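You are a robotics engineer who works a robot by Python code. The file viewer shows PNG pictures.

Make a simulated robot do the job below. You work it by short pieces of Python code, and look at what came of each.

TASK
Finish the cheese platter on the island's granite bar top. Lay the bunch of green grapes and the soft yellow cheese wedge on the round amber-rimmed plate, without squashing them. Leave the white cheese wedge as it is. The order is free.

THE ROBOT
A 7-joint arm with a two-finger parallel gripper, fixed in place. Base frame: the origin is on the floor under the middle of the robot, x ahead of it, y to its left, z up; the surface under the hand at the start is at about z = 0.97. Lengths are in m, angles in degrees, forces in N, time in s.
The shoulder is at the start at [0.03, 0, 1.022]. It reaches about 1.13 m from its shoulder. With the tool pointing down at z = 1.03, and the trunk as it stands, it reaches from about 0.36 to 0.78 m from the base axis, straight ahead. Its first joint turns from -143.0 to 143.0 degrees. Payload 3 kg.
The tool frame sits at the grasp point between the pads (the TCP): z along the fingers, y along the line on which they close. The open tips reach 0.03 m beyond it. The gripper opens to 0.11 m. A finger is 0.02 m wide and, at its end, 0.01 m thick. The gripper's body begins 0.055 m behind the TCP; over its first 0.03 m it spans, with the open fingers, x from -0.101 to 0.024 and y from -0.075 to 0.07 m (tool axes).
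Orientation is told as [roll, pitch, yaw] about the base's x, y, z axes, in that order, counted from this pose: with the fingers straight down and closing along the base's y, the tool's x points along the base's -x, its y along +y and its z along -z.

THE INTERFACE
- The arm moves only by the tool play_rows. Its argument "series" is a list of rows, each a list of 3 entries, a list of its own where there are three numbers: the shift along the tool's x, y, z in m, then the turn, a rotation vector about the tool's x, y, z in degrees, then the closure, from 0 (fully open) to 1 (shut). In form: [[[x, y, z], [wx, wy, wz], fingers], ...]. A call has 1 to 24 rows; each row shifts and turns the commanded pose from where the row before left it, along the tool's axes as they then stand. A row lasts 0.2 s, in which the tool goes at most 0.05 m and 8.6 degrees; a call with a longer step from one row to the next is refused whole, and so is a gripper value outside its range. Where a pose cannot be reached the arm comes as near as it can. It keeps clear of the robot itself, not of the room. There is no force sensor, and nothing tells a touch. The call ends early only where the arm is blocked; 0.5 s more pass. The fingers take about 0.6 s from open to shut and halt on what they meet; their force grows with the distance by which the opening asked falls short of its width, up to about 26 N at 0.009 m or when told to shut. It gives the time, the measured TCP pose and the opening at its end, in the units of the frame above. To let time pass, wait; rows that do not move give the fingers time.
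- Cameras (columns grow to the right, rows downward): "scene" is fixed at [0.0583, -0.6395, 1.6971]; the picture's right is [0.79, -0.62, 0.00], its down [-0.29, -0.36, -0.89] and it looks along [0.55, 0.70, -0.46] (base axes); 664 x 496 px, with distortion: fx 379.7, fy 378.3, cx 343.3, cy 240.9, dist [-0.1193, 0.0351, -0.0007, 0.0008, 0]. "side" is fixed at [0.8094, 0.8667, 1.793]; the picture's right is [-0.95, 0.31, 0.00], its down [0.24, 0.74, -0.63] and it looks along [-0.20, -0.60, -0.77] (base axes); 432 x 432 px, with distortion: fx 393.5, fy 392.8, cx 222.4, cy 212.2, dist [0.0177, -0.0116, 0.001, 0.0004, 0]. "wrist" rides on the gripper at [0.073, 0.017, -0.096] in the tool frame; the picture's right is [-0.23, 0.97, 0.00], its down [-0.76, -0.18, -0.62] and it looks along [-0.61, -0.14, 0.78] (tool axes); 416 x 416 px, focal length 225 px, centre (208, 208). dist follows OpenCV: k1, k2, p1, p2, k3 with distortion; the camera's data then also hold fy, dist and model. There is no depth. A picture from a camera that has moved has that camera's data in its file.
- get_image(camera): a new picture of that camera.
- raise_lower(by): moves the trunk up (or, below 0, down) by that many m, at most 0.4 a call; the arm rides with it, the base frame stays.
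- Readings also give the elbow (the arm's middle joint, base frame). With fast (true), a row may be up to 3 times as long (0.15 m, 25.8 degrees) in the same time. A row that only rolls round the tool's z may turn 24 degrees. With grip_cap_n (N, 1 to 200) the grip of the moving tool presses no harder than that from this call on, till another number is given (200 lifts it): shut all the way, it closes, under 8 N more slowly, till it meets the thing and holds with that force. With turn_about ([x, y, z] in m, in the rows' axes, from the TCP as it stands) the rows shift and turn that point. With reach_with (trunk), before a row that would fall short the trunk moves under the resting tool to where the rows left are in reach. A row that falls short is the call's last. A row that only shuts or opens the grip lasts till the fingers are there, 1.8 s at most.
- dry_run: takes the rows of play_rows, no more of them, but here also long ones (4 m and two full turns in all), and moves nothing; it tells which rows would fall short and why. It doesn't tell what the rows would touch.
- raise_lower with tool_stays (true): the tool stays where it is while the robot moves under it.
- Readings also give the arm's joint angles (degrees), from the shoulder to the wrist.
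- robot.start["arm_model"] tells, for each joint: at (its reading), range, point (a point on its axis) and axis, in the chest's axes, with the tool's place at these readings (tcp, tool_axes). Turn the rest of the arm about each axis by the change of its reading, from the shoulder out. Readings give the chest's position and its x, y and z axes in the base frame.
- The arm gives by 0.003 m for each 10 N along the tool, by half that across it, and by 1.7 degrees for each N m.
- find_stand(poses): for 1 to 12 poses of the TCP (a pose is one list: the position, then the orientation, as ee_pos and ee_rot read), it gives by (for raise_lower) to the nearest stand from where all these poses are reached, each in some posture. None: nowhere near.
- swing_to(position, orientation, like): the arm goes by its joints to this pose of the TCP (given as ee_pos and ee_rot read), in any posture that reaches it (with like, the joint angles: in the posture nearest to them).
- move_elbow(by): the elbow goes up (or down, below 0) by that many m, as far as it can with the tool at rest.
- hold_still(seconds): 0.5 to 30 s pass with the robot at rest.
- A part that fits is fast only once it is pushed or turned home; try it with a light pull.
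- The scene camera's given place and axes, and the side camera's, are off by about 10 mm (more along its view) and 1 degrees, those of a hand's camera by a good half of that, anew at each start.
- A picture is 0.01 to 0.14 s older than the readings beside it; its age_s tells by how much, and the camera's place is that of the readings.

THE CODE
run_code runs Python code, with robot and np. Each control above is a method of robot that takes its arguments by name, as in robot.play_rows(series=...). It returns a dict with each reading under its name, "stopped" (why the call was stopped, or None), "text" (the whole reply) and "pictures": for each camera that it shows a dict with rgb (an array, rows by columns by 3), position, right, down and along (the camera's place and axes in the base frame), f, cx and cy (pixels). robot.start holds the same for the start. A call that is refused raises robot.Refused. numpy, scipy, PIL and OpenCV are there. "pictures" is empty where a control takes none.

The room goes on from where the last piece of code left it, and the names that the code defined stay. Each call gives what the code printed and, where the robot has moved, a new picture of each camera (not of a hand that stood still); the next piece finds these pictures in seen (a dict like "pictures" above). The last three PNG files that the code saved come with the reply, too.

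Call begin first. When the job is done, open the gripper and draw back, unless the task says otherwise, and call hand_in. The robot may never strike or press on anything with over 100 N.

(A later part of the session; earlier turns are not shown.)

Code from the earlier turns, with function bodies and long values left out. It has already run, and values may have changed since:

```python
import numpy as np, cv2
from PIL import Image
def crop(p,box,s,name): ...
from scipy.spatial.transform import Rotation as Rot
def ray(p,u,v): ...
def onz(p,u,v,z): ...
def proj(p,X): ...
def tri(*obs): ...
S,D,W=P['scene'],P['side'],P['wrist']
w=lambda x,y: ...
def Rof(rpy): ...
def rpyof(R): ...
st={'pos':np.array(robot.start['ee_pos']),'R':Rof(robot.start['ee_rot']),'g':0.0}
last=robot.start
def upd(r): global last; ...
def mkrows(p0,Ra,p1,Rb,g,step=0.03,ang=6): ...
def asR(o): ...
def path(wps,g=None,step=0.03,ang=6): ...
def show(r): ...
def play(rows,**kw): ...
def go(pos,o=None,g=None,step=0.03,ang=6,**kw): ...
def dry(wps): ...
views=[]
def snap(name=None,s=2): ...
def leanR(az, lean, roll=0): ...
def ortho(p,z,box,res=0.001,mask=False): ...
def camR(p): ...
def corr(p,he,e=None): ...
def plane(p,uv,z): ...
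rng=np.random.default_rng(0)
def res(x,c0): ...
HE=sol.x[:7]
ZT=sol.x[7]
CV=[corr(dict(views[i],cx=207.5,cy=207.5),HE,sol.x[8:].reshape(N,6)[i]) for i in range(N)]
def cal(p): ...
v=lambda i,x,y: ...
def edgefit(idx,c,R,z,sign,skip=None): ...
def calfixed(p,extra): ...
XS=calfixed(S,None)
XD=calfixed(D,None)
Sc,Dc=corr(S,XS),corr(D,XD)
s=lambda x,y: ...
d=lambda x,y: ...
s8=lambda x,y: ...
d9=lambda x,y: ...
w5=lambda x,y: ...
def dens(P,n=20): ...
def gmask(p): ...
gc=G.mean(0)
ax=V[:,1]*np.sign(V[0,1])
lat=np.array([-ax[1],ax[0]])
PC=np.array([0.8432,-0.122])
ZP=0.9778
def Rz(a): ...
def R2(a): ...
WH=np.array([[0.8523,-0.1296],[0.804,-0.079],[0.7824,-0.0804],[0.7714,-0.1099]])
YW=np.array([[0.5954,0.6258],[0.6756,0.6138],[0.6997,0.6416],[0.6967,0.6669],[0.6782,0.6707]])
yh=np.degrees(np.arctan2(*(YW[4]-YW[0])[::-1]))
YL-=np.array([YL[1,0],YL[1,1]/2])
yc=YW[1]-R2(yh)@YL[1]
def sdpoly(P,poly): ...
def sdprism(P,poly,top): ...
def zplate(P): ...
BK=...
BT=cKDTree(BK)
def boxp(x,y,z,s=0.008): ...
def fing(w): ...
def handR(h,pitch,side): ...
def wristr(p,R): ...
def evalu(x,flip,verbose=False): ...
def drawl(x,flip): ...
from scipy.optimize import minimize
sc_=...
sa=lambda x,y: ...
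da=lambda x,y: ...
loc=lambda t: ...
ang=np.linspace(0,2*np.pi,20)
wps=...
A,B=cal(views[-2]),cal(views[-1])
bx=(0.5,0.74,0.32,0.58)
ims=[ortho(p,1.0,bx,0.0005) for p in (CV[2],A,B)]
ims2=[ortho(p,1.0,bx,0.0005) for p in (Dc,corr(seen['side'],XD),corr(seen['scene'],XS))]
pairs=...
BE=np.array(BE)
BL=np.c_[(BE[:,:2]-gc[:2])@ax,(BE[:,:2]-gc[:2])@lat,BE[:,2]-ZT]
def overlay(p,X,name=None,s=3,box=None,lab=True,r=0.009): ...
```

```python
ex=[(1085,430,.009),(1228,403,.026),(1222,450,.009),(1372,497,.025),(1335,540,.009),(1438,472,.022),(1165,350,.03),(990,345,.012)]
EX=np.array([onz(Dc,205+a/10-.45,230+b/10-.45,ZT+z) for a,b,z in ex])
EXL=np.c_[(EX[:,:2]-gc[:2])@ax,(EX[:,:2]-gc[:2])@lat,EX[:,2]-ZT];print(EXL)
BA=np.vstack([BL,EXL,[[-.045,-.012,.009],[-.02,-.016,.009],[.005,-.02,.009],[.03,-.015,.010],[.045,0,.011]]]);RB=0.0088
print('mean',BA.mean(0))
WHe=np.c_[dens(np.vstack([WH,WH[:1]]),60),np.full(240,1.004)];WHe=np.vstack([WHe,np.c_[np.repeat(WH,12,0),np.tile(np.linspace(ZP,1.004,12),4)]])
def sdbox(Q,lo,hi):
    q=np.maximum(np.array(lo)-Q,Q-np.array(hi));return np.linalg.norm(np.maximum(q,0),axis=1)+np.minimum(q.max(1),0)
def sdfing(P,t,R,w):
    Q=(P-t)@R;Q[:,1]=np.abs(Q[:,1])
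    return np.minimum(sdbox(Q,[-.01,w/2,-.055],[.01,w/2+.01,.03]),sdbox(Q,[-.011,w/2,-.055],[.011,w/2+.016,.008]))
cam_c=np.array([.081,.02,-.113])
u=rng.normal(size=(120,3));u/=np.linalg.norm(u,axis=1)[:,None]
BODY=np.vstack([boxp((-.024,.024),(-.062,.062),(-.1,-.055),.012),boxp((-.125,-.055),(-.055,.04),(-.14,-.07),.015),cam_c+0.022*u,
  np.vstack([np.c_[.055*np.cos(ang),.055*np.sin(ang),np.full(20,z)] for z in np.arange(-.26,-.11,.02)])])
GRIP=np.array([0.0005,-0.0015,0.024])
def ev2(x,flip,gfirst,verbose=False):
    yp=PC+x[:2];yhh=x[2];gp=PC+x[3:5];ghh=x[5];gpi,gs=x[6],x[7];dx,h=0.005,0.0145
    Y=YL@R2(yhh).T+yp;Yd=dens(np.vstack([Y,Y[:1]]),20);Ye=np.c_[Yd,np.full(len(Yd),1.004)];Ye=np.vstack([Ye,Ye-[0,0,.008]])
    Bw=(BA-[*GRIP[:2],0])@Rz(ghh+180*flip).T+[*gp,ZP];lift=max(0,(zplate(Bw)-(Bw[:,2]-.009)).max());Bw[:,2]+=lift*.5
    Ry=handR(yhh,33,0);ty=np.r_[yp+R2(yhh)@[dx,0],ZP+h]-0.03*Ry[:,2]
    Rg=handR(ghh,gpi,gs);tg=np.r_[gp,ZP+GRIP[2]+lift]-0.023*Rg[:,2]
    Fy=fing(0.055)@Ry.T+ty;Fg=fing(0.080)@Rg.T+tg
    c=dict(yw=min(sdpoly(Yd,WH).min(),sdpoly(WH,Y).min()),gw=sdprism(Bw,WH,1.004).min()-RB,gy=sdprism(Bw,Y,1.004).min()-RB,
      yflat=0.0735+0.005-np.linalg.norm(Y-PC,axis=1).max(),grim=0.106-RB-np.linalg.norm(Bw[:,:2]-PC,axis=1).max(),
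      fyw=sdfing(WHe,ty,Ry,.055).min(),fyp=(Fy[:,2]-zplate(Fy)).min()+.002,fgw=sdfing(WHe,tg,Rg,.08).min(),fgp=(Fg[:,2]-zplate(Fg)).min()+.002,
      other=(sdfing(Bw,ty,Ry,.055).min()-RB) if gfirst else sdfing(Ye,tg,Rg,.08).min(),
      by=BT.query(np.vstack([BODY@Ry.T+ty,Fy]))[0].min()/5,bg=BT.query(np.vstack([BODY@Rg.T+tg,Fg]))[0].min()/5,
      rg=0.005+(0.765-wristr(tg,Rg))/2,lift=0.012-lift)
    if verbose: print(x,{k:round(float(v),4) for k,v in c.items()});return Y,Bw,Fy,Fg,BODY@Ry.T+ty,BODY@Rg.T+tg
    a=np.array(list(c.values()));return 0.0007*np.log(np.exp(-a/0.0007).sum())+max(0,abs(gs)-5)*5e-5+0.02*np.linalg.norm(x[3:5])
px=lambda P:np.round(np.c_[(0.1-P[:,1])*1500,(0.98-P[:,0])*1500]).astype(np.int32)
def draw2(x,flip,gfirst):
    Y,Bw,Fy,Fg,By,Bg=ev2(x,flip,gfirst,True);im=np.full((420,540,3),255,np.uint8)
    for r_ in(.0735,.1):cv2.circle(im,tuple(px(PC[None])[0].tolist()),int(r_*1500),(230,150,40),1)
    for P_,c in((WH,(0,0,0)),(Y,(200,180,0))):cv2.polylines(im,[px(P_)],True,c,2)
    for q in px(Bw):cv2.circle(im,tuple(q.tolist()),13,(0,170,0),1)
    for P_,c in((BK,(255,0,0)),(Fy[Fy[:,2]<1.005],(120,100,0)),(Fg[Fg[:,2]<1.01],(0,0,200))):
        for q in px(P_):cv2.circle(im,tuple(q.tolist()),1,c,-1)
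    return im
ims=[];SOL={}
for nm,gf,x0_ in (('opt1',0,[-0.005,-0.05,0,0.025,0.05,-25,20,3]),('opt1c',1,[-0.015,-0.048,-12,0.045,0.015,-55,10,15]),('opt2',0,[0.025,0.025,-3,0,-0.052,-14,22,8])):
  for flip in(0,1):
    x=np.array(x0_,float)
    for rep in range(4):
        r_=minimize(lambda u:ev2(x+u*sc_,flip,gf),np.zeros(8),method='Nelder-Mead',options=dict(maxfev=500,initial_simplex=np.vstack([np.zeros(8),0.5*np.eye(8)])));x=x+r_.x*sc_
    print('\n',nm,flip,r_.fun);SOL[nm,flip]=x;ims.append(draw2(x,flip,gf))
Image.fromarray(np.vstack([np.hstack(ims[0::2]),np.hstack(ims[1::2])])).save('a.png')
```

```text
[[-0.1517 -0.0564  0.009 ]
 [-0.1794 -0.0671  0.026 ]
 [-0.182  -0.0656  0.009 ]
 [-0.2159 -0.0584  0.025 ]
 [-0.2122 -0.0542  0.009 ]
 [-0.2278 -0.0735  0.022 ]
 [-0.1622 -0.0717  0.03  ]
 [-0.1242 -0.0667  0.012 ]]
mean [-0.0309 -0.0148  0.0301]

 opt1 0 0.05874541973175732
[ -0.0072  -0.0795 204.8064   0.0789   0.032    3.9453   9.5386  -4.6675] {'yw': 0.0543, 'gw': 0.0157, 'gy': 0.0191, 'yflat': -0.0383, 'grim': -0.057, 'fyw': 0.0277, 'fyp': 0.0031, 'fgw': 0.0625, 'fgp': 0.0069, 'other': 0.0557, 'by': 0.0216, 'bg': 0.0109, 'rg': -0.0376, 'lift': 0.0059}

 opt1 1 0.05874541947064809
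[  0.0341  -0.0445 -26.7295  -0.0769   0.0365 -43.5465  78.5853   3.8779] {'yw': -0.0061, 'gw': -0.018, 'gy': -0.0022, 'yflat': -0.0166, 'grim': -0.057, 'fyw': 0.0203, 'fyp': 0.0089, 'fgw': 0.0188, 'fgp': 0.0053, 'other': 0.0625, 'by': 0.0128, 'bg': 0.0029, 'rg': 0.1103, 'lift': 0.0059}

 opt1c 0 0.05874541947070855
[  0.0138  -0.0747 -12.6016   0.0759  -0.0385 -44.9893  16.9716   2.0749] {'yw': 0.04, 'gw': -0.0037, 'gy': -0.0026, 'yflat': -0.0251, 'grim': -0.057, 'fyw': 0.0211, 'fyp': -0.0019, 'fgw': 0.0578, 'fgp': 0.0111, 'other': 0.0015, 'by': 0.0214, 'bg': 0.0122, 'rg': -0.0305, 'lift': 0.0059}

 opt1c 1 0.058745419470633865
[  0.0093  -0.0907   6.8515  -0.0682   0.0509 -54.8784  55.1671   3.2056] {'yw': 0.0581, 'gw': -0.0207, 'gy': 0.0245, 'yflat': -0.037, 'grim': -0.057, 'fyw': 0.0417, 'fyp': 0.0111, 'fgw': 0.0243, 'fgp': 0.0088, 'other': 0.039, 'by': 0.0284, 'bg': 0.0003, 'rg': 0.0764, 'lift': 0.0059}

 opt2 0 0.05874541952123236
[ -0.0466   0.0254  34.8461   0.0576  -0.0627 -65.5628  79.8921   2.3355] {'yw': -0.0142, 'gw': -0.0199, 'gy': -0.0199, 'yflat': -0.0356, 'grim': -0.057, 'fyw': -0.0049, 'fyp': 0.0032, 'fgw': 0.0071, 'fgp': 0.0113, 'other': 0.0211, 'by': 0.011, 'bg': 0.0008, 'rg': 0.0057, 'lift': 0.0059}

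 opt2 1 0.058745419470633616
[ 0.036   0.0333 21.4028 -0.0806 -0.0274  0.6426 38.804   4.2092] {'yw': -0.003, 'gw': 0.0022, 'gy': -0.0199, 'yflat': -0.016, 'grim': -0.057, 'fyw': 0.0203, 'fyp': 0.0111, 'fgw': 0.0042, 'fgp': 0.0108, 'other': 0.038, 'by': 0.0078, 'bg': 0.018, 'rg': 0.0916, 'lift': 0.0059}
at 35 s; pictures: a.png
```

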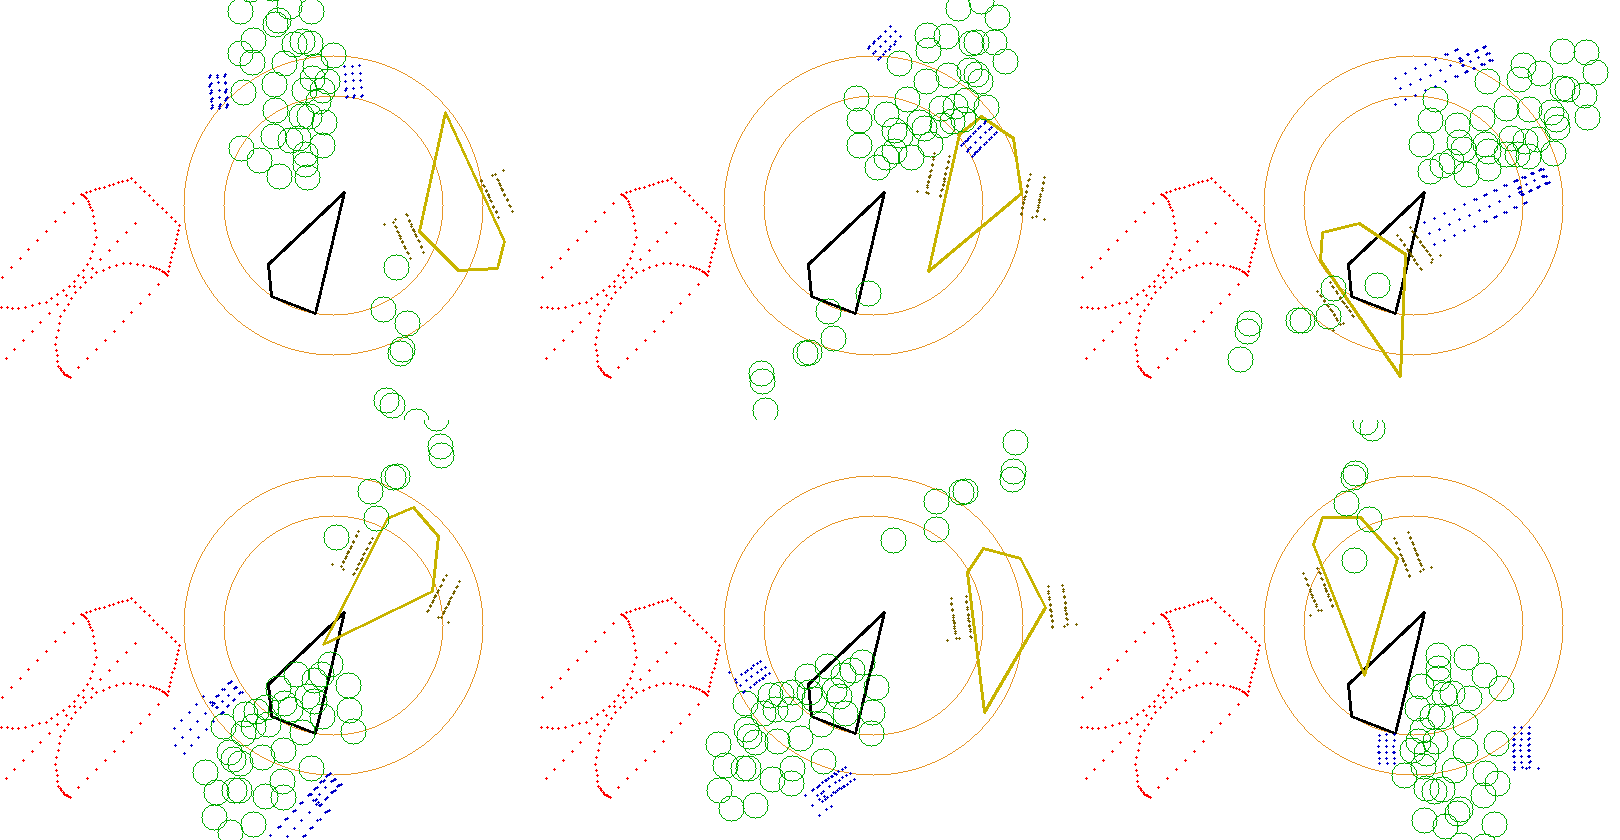

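```python
EX=np.array([onz(Dc,205+(a-800)/10-.45,230+b/10-.45,ZT+z) for a,b,z in ex])
EXL=np.c_[(EX[:,:2]-gc[:2])@ax,(EX[:,:2]-gc[:2])@lat,EX[:,2]-ZT];print(EXL)
BA=np.vstack([BL,EXL,[[-.045,-.012,.009],[-.02,-.016,.009],[.005,-.02,.009],[.03,-.015,.010],[.045,0,.011]]])
print('mean',BA.mean(0))
ims=[];SOL={}
for nm,gf,x0_ in (('opt1',0,[-0.005,-0.05,0,0.025,0.05,-25,20,3]),('opt1c',1,[-0.015,-0.048,-12,0.045,0.015,-55,10,15]),('opt2',0,[0.025,0.025,-3,0,-0.052,-14,22,8])):
  for flip in(0,1):
    x=np.array(x0_,float)
    for rep in range(4):
        r_=minimize(lambda u:ev2(x+u*sc_,flip,gf),np.zeros(8),method='Nelder-Mead',options=dict(maxfev=500,initial_simplex=np.vstack([np.zeros(8),0.5*np.eye(8)])));x=x+r_.x*sc_
    print('\n',nm,flip,r_.fun);SOL[nm,flip]=x;ims.append(draw2(x,flip,gf))
Image.fromarray(np.vstack([np.hstack(ims[0::2]),np.hstack(ims[1::2])])).save('a.png')
```

```text
[[ 0.0165  0.0277  0.009 ]
 [-0.0141  0.0157  0.026 ]
 [-0.0146  0.0182  0.009 ]
 [-0.0534  0.0231  0.025 ]
 [-0.0477  0.0283  0.009 ]
 [-0.0639  0.0086  0.022 ]
 [ 0.004   0.0115  0.03  ]
 [ 0.0461  0.0184  0.012 ]]
mean [-0.0014 -0.0001  0.0301]

 opt1 0 0.0009416855514249874
[ -0.0016  -0.05    -0.562    0.0356   0.0378 -45.4092  31.7111   4.9991] {'yw': 0.0181, 'gw': 0.0101, 'gy': 0.0187, 'yflat': 0.0041, 'grim': 0.0014, 'fyw': 0.005, 'fyp': 0.004, 'fgw': 0.001, 'fgp': 0.0173, 'other': 0.0203, 'by': 0.02, 'bg': 0.0012, 'rg': 0.0186, 'lift': 0.0008}

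 opt1 1 -0.0016774029545665518
[ -0.0063  -0.0489  -2.1074   0.0297   0.0506 -28.1276  26.5508   4.7249] {'yw': 0.0174, 'gw': 0.0057, 'gy': 0.03, 'yflat': 0.0049, 'grim': 0.0038, 'fyw': 0.0044, 'fyp': 0.0043, 'fgw': 0.0039, 'fgp': 0.0109, 'other': 0.0266, 'by': 0.0196, 'bg': 0.0039, 'rg': 0.0221, 'lift': 0.0067}

 opt1c 0 0.0016862823999169037
[ -0.0111  -0.0493  -5.9807   0.0334   0.0192 -39.4163  18.429    5.    ] {'yw': 0.0192, 'gw': -0.0, 'gy': 0.0026, 'yflat': 0.0032, 'grim': 0.0, 'fyw': 0.0045, 'fyp': 0.0037, 'fgw': -0.0002, 'fgp': 0.0129, 'other': 0.0064, 'by': 0.0191, 'bg': 0.001, 'rg': 0.0018, 'lift': 0.011}

 opt1c 1 0.0020285902991568974
[ -0.0162  -0.0486 -11.7854   0.0419   0.0102 -52.4382  14.1649  14.8379] {'yw': 0.021, 'gw': -0.0001, 'gy': 0.0037, 'yflat': 0.0029, 'grim': 0.0045, 'fyw': 0.003, 'fyp': 0.0033, 'fgw': -0.0002, 'fgp': 0.0077, 'other': 0.0093, 'by': 0.0179, 'bg': 0.0034, 'rg': 0.0021, 'lift': 0.0086}

 opt2 0 0.0012927007205119996
[ 0.0223  0.0276  3.5204  0.0147 -0.0474 -6.7499 17.747   4.1381] {'yw': 0.0016, 'gw': 0.0016, 'gy': 0.0149, 'yflat': 0.0005, 'grim': 0.0014, 'fyw': 0.0007, 'fyp': 0.0111, 'fgw': 0.0011, 'fgp': 0.0025, 'other': 0.0014, 'by': 0.0053, 'bg': 0.019, 'rg': 0.004, 'lift': 0.0112}

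 opt2 1 -0.0015270536472299704
[ 0.0227  0.0136 -9.3527  0.0012 -0.0466  0.8133 18.4534 10.5572] {'yw': 0.005, 'gw': 0.0041, 'gy': 0.0046, 'yflat': 0.0081, 'grim': 0.0041, 'fyw': 0.0044, 'fyp': 0.0111, 'fgw': 0.0043, 'fgp': 0.0054, 'other': 0.009, 'by': 0.0056, 'bg': 0.0191, 'rg': 0.0061, 'lift': 0.0034}
at 35 s; pictures: a.png
```

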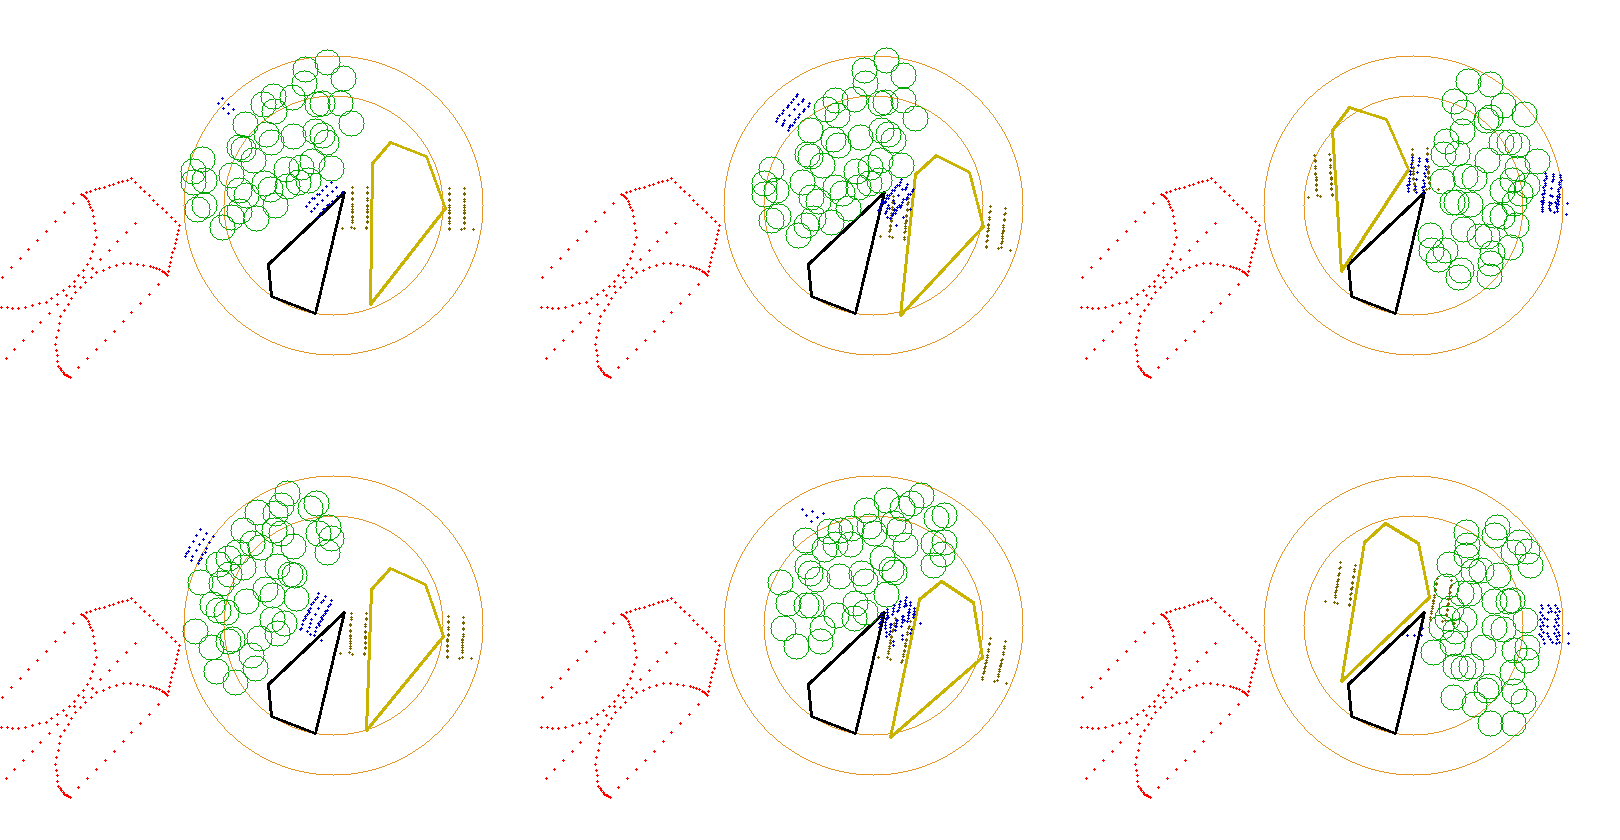

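```python
RY=handR(yh,33,0)
tipY=np.r_[yc+R2(yh)@[0.005,0],ZT+0.0145];tY=tipY-0.03*RY[:,2];print(tY)
pre=tY-0.05*RY[:,2]+[0,0,0.02]
wps=[([0.575,0.41,1.16],handR(135,0,0)),([0.57,0.46,1.17],handR(45,15,0)),([0.59,0.57,1.14],RY),(pre,RY),(tY,RY)]
dry(wps)
print(robot.find_stand(poses=[list(tY)+list(rpyof(RY)),list(tY+[0,0,0.03])+list(rpyof(RY))])['text'])
play(path(wps[:3],step=0.015,ang=5))
play([[[0,0,0],[0,0,0],0.3]]*3);snap('a.png')
```

```text
[0.654  0.6298 1.0122]
every row is in reach
by: 0.0
t 42.6 pos [0.5899, 0.5691, 1.1392] rot [0.2, -32.9, 28.3] w 0.1102 q [-43.3, 18.1, -4.4, 11.4, -9.6, 16.6, 27.8] trunk [-0.4, 0.09] stopped None
t 43.5 pos [0.5897, 0.5695, 1.1377] rot [0.2, -32.9, 28.3] w 0.077 q [-43.3, 18.0, -4.4, 11.5, -9.5, 16.5, 27.8] trunk [-0.4, 0.09] stopped None
at 44 s; pictures: scene, wrist, side, a.png
```

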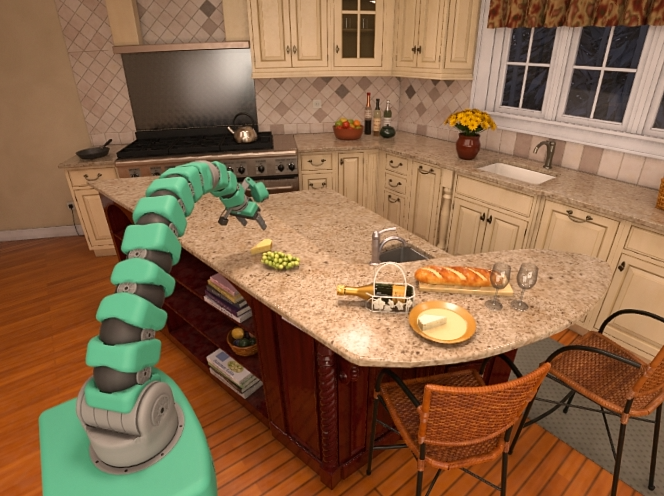

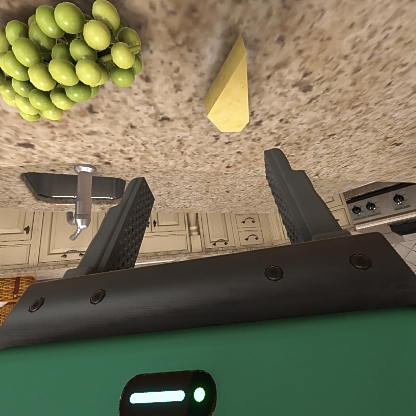

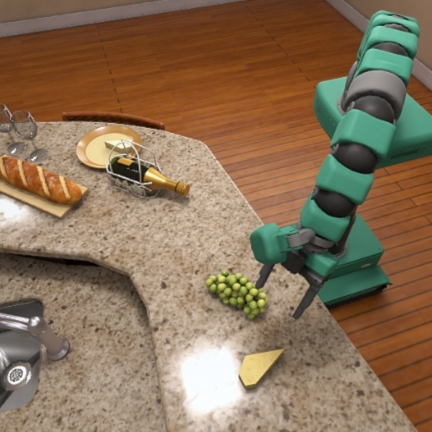

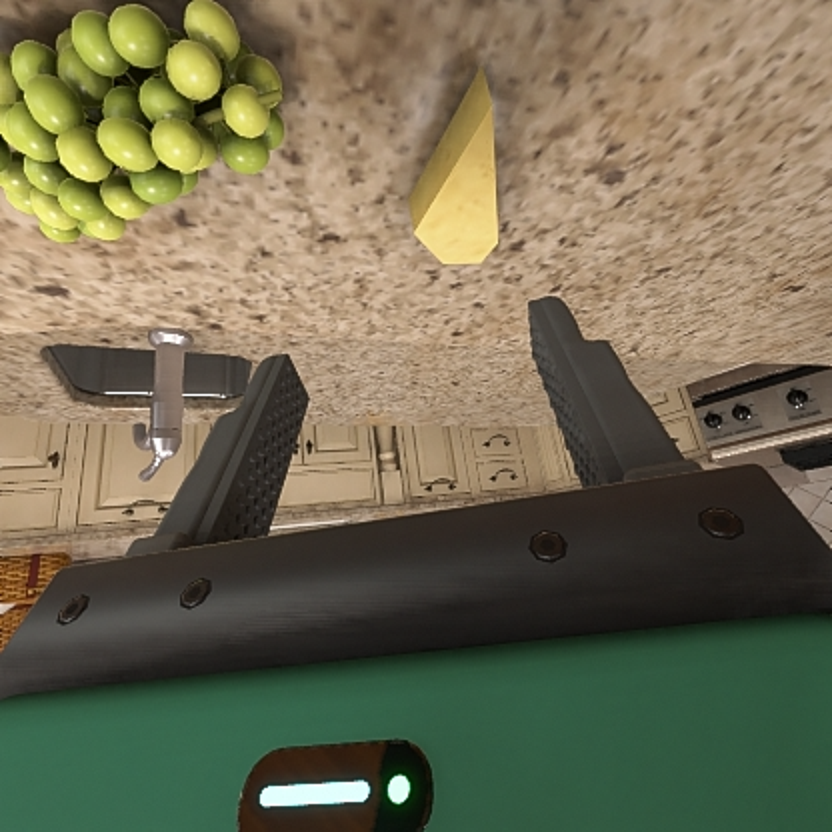

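```python
# fingertip place from two openings
p0=cal(views[2]);p1=cal(views[-1])
def tooltip(a,b,sgn):
    o0,r0=ray(p0,a[0]/2-.25,a[1]/2-.25);o1,r1=ray(p1,b[0]/2-.25,b[1]/2-.25)
    o0=(o0-p0['tcp'])@p0['R'];r0=r0@p0['R'];o1=(o1-p1['tcp'])@p1['R']+[0,sgn*0.0166,0];r1=r1@p1['R']
    A=np.zeros((3,3));bb=np.zeros(3)
    for o_,r_ in((o0,r0),(o1,r1)):M_=np.eye(3)-np.outer(r_,r_);A+=M_;bb+=M_@o_
    return np.linalg.solve(A,bb)
print(tooltip((243,364),(288,354),-1),tooltip((267,407),(308,398),-1),tooltip((585,290),(529,302),1),tooltip((585,343),(531,355),1))
RES=[]
st['pos']=np.array([0.5898,0.5693,1.1384])
def play(rows,**kw):
    for i in range(0,len(rows),24):
        ch=rows[i:i+24];r=robot.play_rows(series=ch,**kw)
        for s_,w_,g_ in ch:
            st['pos']=st['pos']+st['R']@np.array(s_);st['R']=st['R']@Rot.from_rotvec(np.radians(w_)).as_matrix();st['g']=g_
        global last;last=r
        if r['stopped'] or 'short' in r['text']: print(r['text']);upd(r);raise RuntimeError('stopped')
        RES.append(np.r_[np.array(r['ee_pos'])-st['pos'],np.degrees(Rot.from_matrix(Rof(r['ee_rot'])@st['R'].T).as_rotvec())])
    show(r);print('  reading-cmd',RES[-1]);return r
def snap(name=None,s=2):
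    p=dict(robot.get_image(camera='wrist')['pictures']['wrist'])
    p['tcp']=np.array(last['ee_pos']);p['R']=Rof(last['ee_rot']);p['cmd']=(st['pos'].copy(),st['R'].copy());views.append(p)
    if name: crop(p,(0,0,416,416),s,name)
    return p
def drawpoly(p,polys,name=None,s=2,box=None):
    im=cv2.resize(np.ascontiguousarray(p['rgb']).astype(np.uint8),None,fx=s,fy=s,interpolation=cv2.INTER_CUBIC)
    for X in polys: cv2.polylines(im,[np.round(((proj(p,np.array(X))+.5)*s-.5)*16).astype(np.int32)],True,(0,0,255),1,cv2.LINE_AA,4)
    if box: im=im[box[1]*s:box[3]*s,box[0]*s:box[2]*s]
    if name:Image.fromarray(im).save(name)
    return im
at=lambda P,z:np.c_[P,np.full(len(P),z)]
go(pre,RY,step=0.01,ang=3)
p=snap();drawpoly(cal(p),[at(YW,0.9985),at(YW[:2],ZT)],'a.png',4,(100,80,330,280))
```

```text
[ 0.0058 -0.0615  0.0348] [-0.0169 -0.064   0.0388] [0.0147 0.0536 0.0179] [0.0014 0.0518 0.0113]
t 46.5 pos [0.63, 0.6176, 1.0729] rot [-0.3, -32.9, 28.5] w 0.077 q [-46.1, 24.2, -2.5, 4.9, -13.1, 19.2, 26.8] trunk [-0.4, 0.09] stopped None
  reading-cmd [-0.0001  0.0007 -0.0012 -0.269  -0.0322 -0.1328]
at 47 s; pictures: scene, wrist, side, a.png
```

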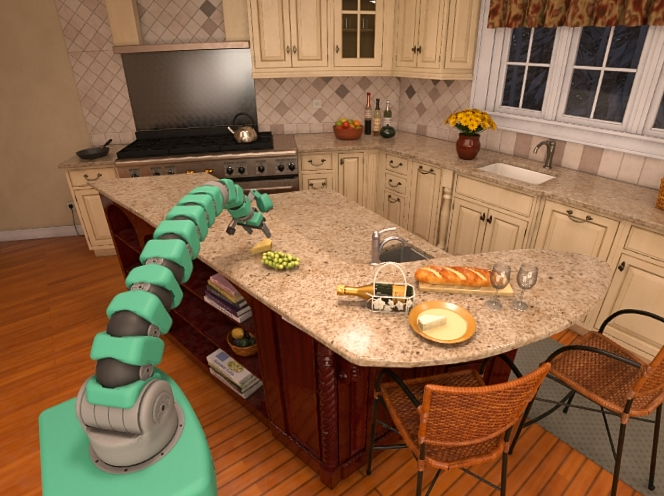

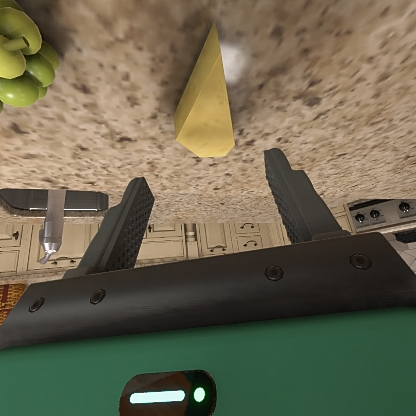

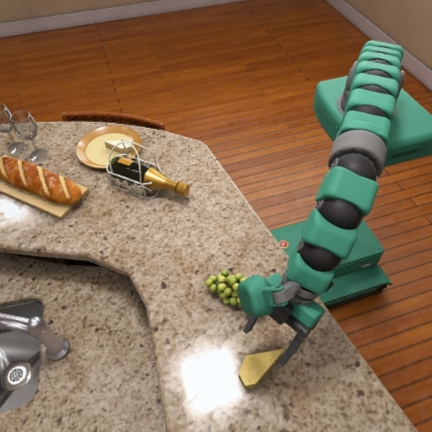

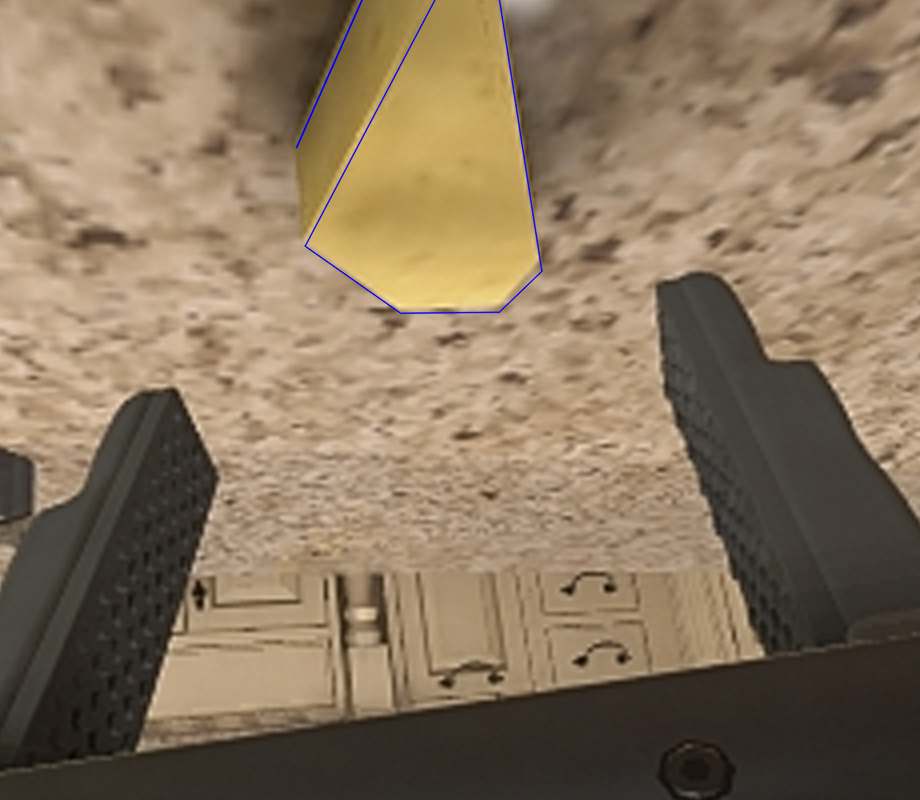

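```python
go(tY-0.02*RY[:,2],RY,step=0.008)
go(tY+[0,0,-0.001],RY,step=0.005)
p=snap();drawpoly(cal(p),[at(YW,0.9985),at(YW[:2],ZT)],'a.png',4,(100,40,330,280))
```

```text
t 48.4 pos [0.6422, 0.6253, 1.0281] rot [-0.4, -33.0, 28.5] w 0.077 q [-45.5, 26.6, -2.5, 3.0, -13.4, 19.3, 26.4] trunk [-0.4, 0.09] stopped None
  reading-cmd [-0.0022  0.0007 -0.0008 -0.2949 -0.16   -0.1875]
t 49.9 pos [0.6531, 0.6302, 1.0106] rot [-0.3, -32.9, 28.5] w 0.077 q [-45.2, 28.5, -2.5, 0.7, -13.3, 20.5, 25.2] trunk [-0.4, 0.09] stopped None
  reading-cmd [-0.0009  0.0004 -0.0006 -0.269  -0.0322 -0.1328]
at 50 s; pictures: scene, wrist, side, a.png
```

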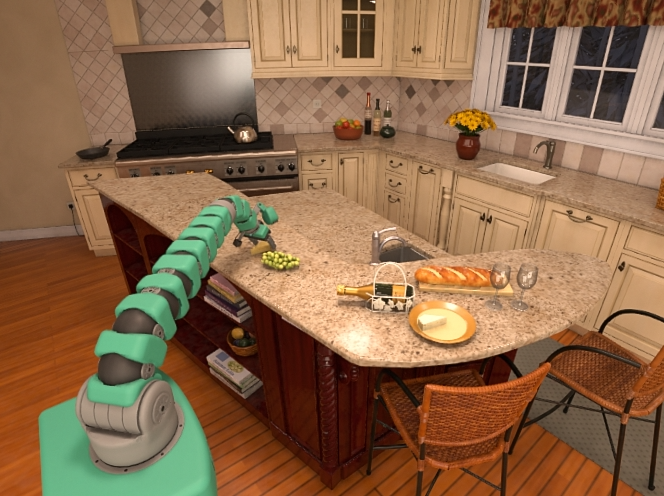

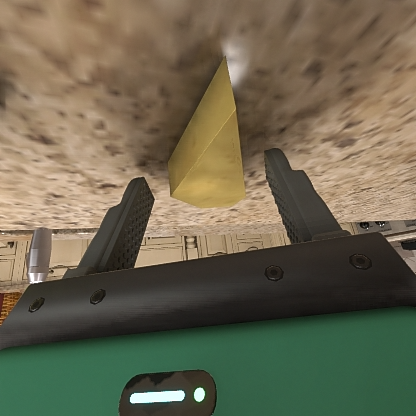

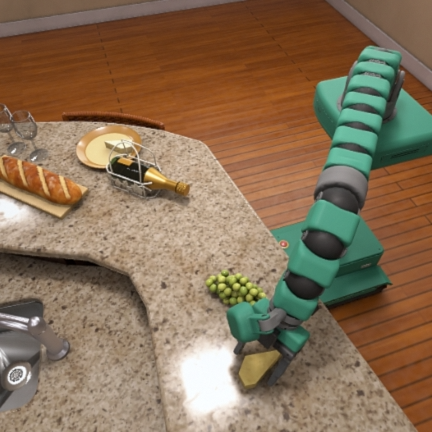

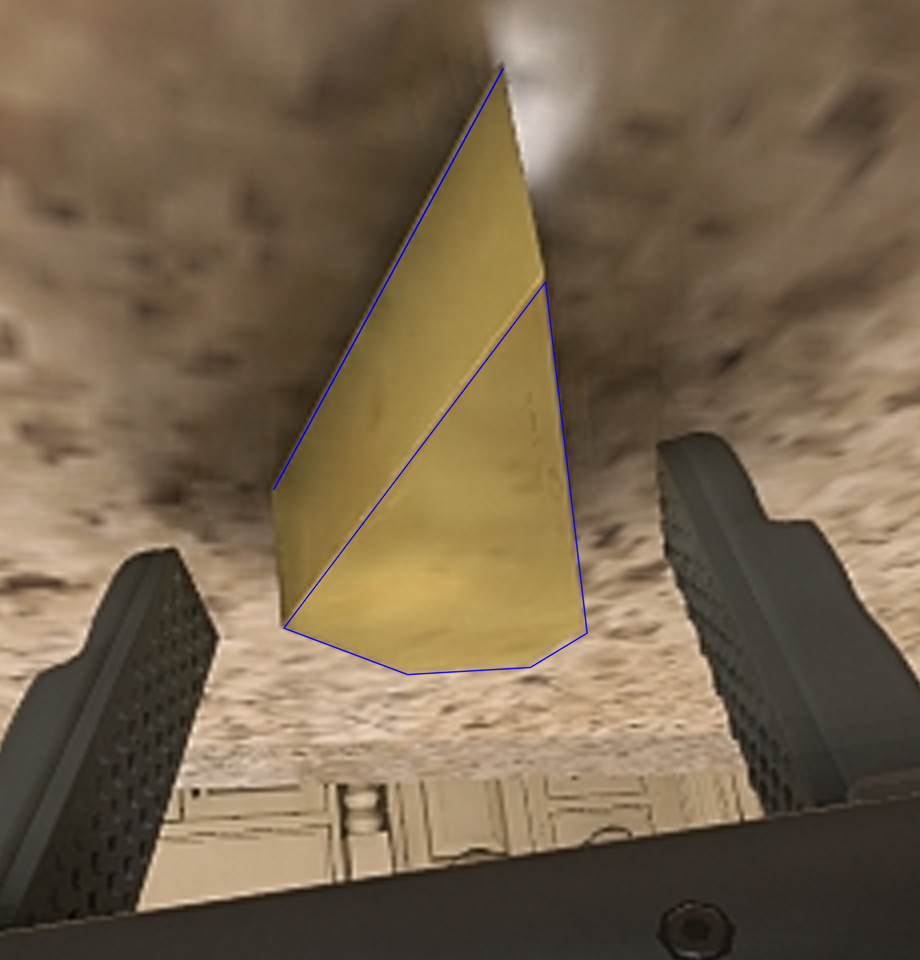

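```python
Z=[[0,0,0],[0,0,0]]
play([Z+[0.48]],grip_cap_n=3)
play([Z+[1.0]],grip_cap_n=3)
r=robot.hold_still(seconds=0.6);last=r;show(r)
p=snap();drawpoly(cal(p),[at(YW,0.9985),at(YW[:2],ZT)],'a.png',4,(100,40,330,280));pY0=p
```

```text
t 52.6 pos [0.6526, 0.6298, 1.0113] rot [-0.3, -32.9, 29.0] w 0.058 q [-44.9, 28.3, -2.6, 1.1, -12.9, 20.1, 24.8] trunk [-0.4, 0.09] stopped None
  reading-cmd [-0.0014 -0.      0.0001 -0.2688 -0.0333  0.3672]
t 54.9 pos [0.6516, 0.6304, 1.0105] rot [-0.6, -32.9, 29.1] w 0.0461 q [-45.0, 28.5, -2.7, 0.7, -13.2, 20.4, 24.7] trunk [-0.4, 0.09] stopped None
  reading-cmd [-0.0024  0.0006 -0.0007 -0.4894 -0.1548  0.304 ]
t 55.5 pos [0.6516, 0.6303, 1.0106] rot [-0.6, -32.9, 29.1] w 0.046 q [-45.0, 28.5, -2.7, 0.8, -13.2, 20.4, 24.7] trunk [-0.4, 0.09] stopped None
at 56 s; pictures: scene, wrist, side, a.png
```

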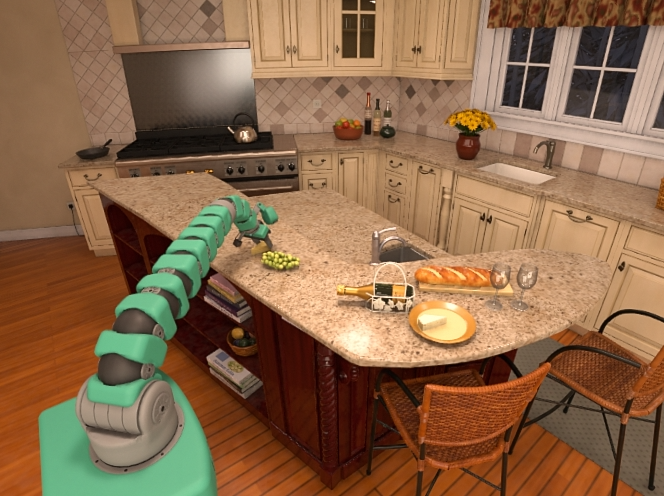

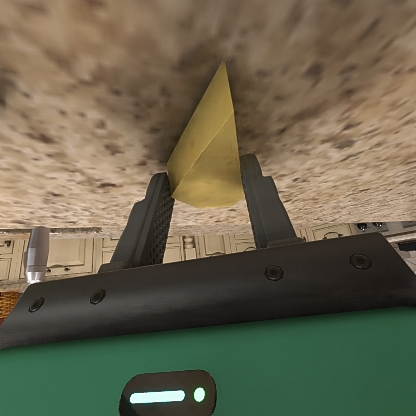

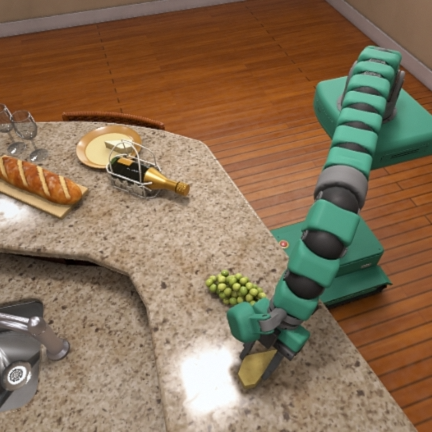

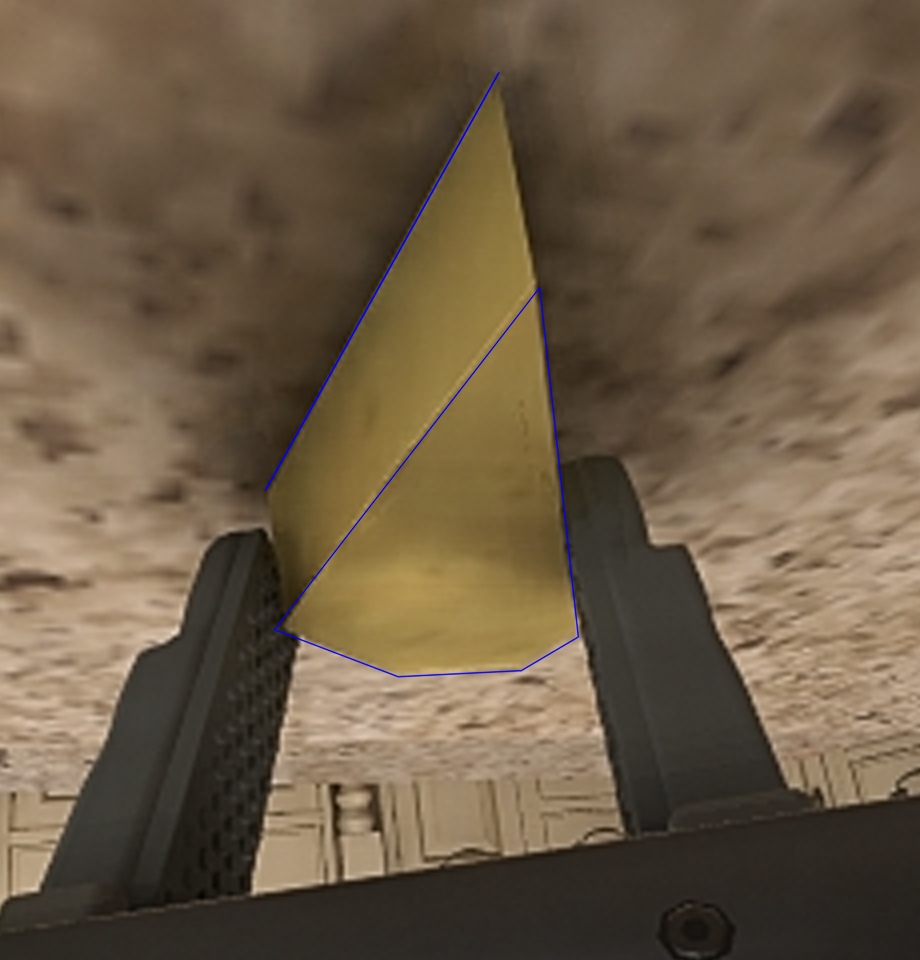

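```python
pickY=(st['pos'].copy(),st['R'].copy())
Y3=np.vstack([at(YW,0.9985),at(YW,ZT)]);YT=(Y3-pY0['tcp'])@pY0['R']   # wedge in tool frame
def heldY(p): X=YT@p['R'].T+p['tcp'];return [X[:5],X[5:7]]
go(st['pos']+[0,0,0.02],step=0.004,grip_cap_n=3)
p=snap();drawpoly(cal(p),heldY(p),'a.png',4,(100,40,330,280))
```

```text
t 57.0 pos [0.6533, 0.6296, 1.0307] rot [-0.6, -33.0, 29.1] w 0.0459 q [-44.7, 28.4, -2.8, 0.0, -12.8, 21.5, 23.9] trunk [-0.4, 0.09] stopped None
  reading-cmd [-0.0007 -0.0002 -0.0005 -0.441  -0.2423  0.3035]
at 57 s; pictures: scene, wrist, side, a.png
```

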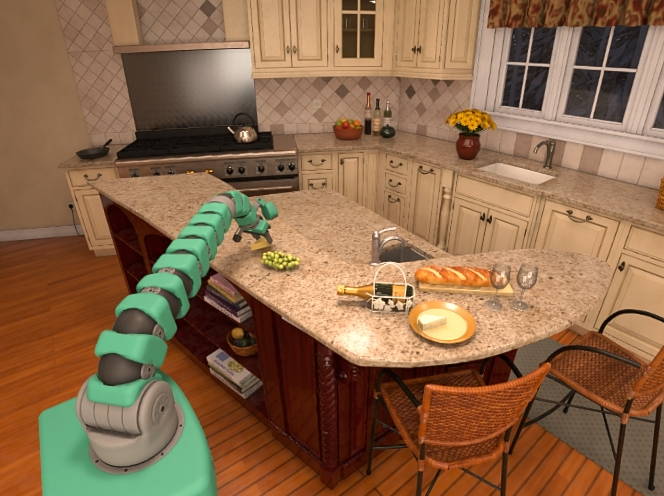

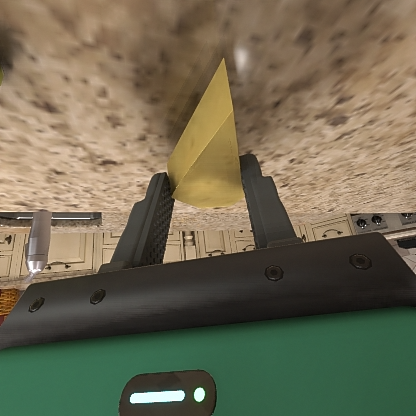

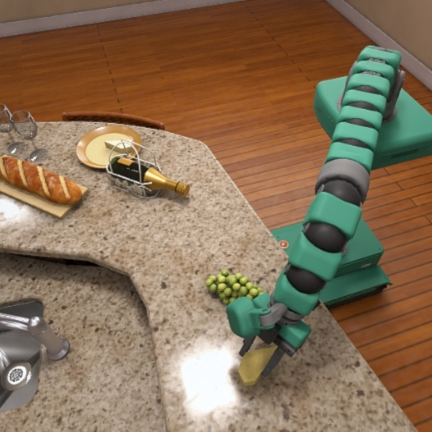

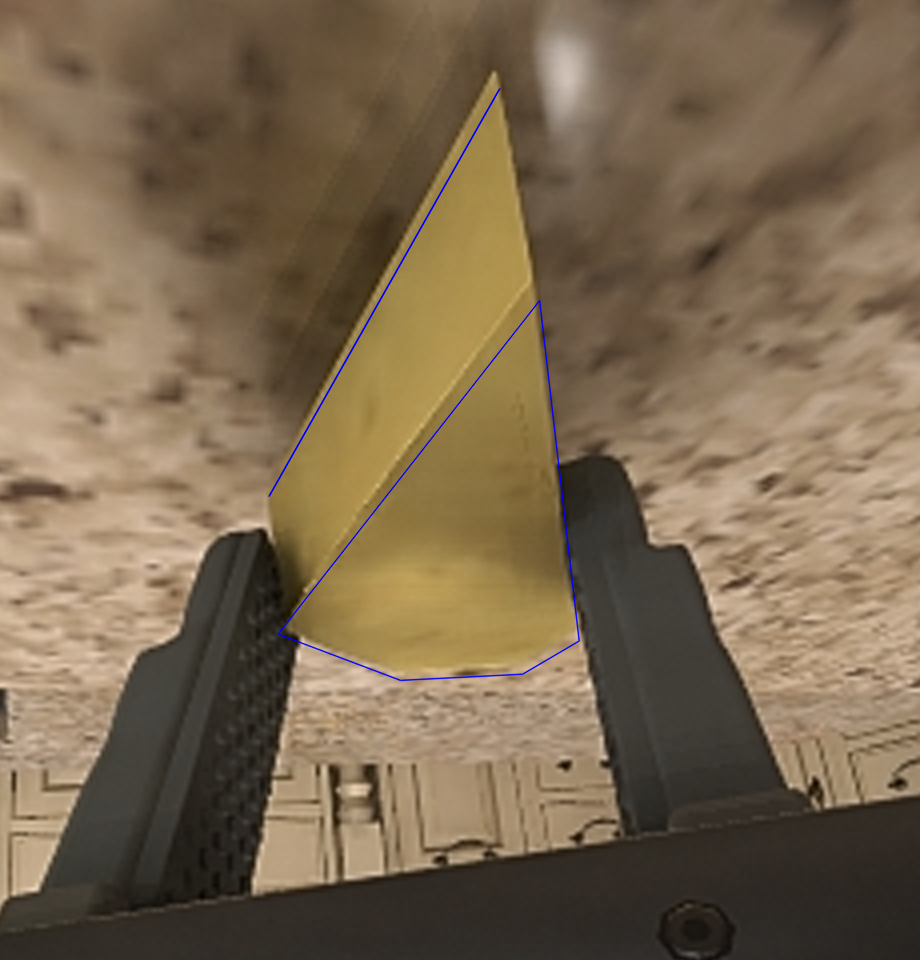

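```python
def cal(p):
    q=dict(p,cx=207.5,cy=207.5)
    if 'tcp' in p:   # place the camera from the tool reading, so held things project steadily
        q['position']=p['tcp']+p['R']@CP;q['right'],q['down'],q['along']=(p['R']@CR).T
    return corr(q,HE)
CP=np.mean([(v_['position']-v_['tcp'])@v_['R'] for v_ in views],0);CR=Rot.from_matrix([v_['R'].T@camR(v_) for v_ in views]).mean().as_matrix()
print(CP,np.std([(v_['position']-v_['tcp'])@v_['R'] for v_ in views],0))
wps=[([0.635,0.615,1.09],RY),([0.61,0.56,1.15],handR(28,33,0)),([0.64,0.33,1.17],handR(18,33,0)),([0.63,0.08,1.17],handR(4,33,0)),([0.68,-0.13,1.16],handR(-2,33,0)),([0.76,-0.165,1.12],handR(-2,33,0))]
dry(wps)
play(path(wps[:3],step=0.015,ang=3),grip_cap_n=3)
p=snap();drawpoly(cal(p),heldY(p),'a.png',4,(100,40,330,280))
```

```text
[ 0.0733  0.0167 -0.0962] [0.001  0.0008 0.001 ]
every row is in reach
t 63.4 pos [0.6395, 0.3299, 1.1705] rot [-0.2, -33.1, 18.2] w 0.0459 q [-33.6, 11.0, 2.0, 20.3, -18.1, 11.6, 24.3] trunk [-0.4, 0.09] stopped None
  reading-cmd [-0.0005 -0.0001  0.0005 -0.1283 -0.1471  0.0909]
at 63 s; pictures: scene, wrist, side, a.png
```

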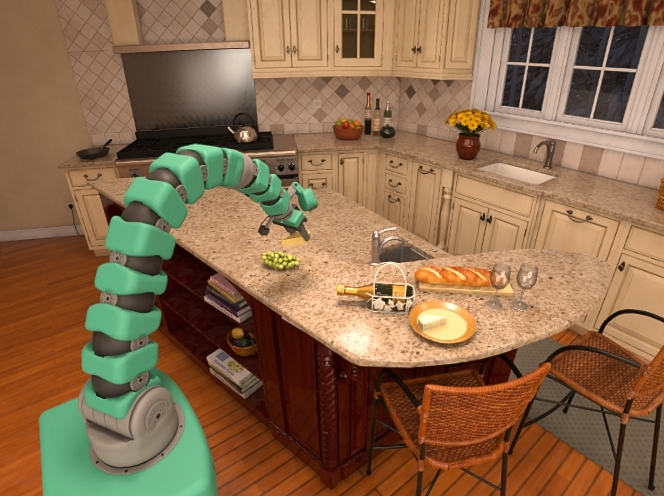

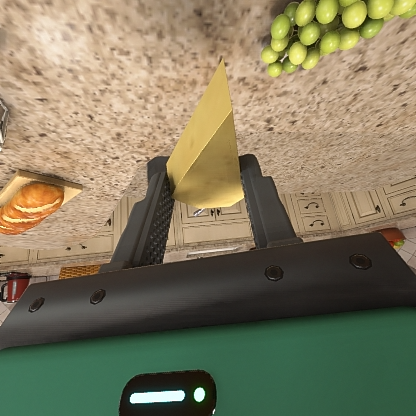

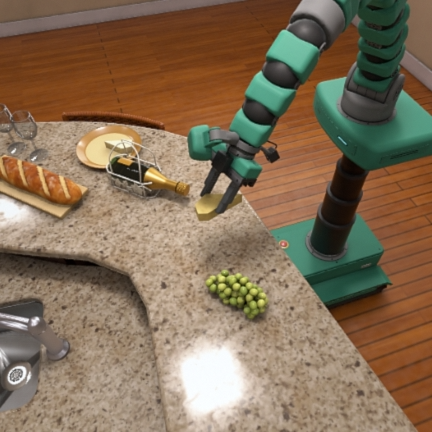

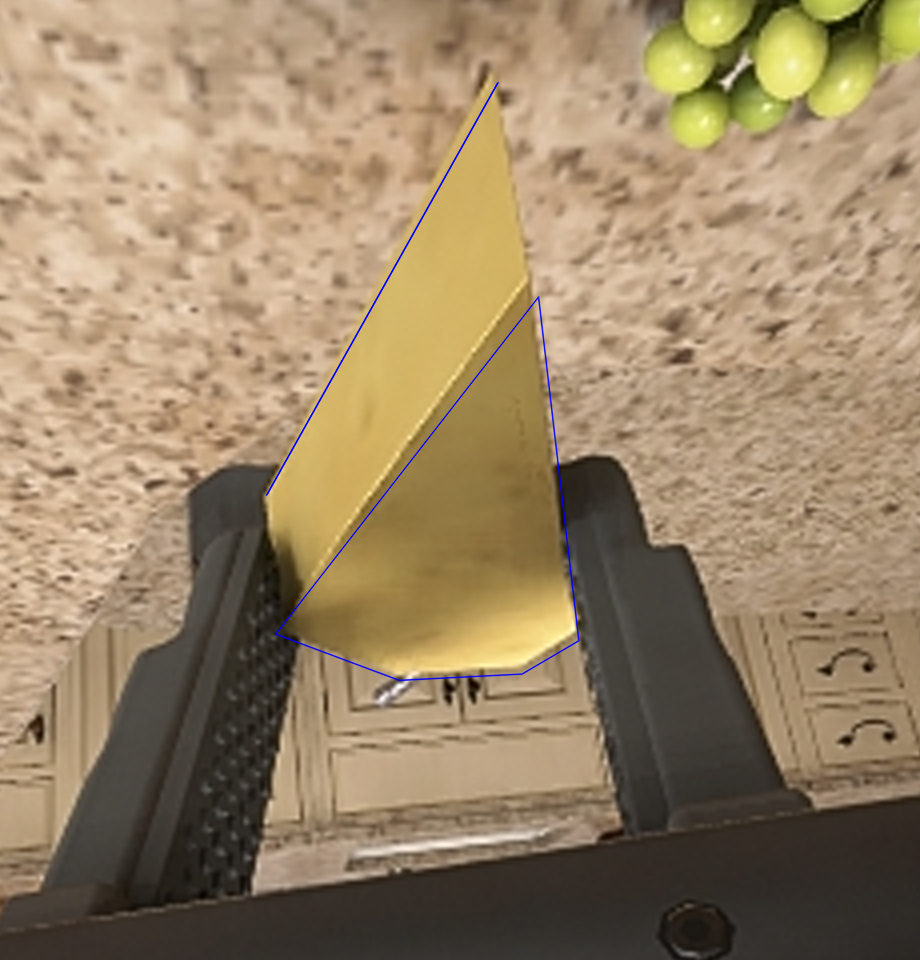

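```python
play(path(wps[3:],step=0.015,ang=3),grip_cap_n=3)
circ=lambda r,z:np.c_[PC+r*np.c_[np.cos(np.linspace(0,6.283,60)),np.sin(np.linspace(0,6.283,60))],np.full(60,z)]
def platepolys(): return [circ(.0735,ZP),circ(.0992,0.989),at(WH,1.0035)]
p=snap();drawpoly(cal(p),heldY(p)+platepolys(),'a.png',4,(90,20,370,260))
```

```text
t 72.1 pos [0.76, -0.1654, 1.1236] rot [-0.5, -33.1, -1.6] w 0.0459 q [-13.1, 14.0, 22.2, 14.4, -26.6, 13.6, -11.6] trunk [-0.4, 0.09] stopped None
  reading-cmd [-0.     -0.0004  0.0036 -0.422  -0.0868  0.1273]
at 72 s; pictures: scene, wrist, side, a.png
```

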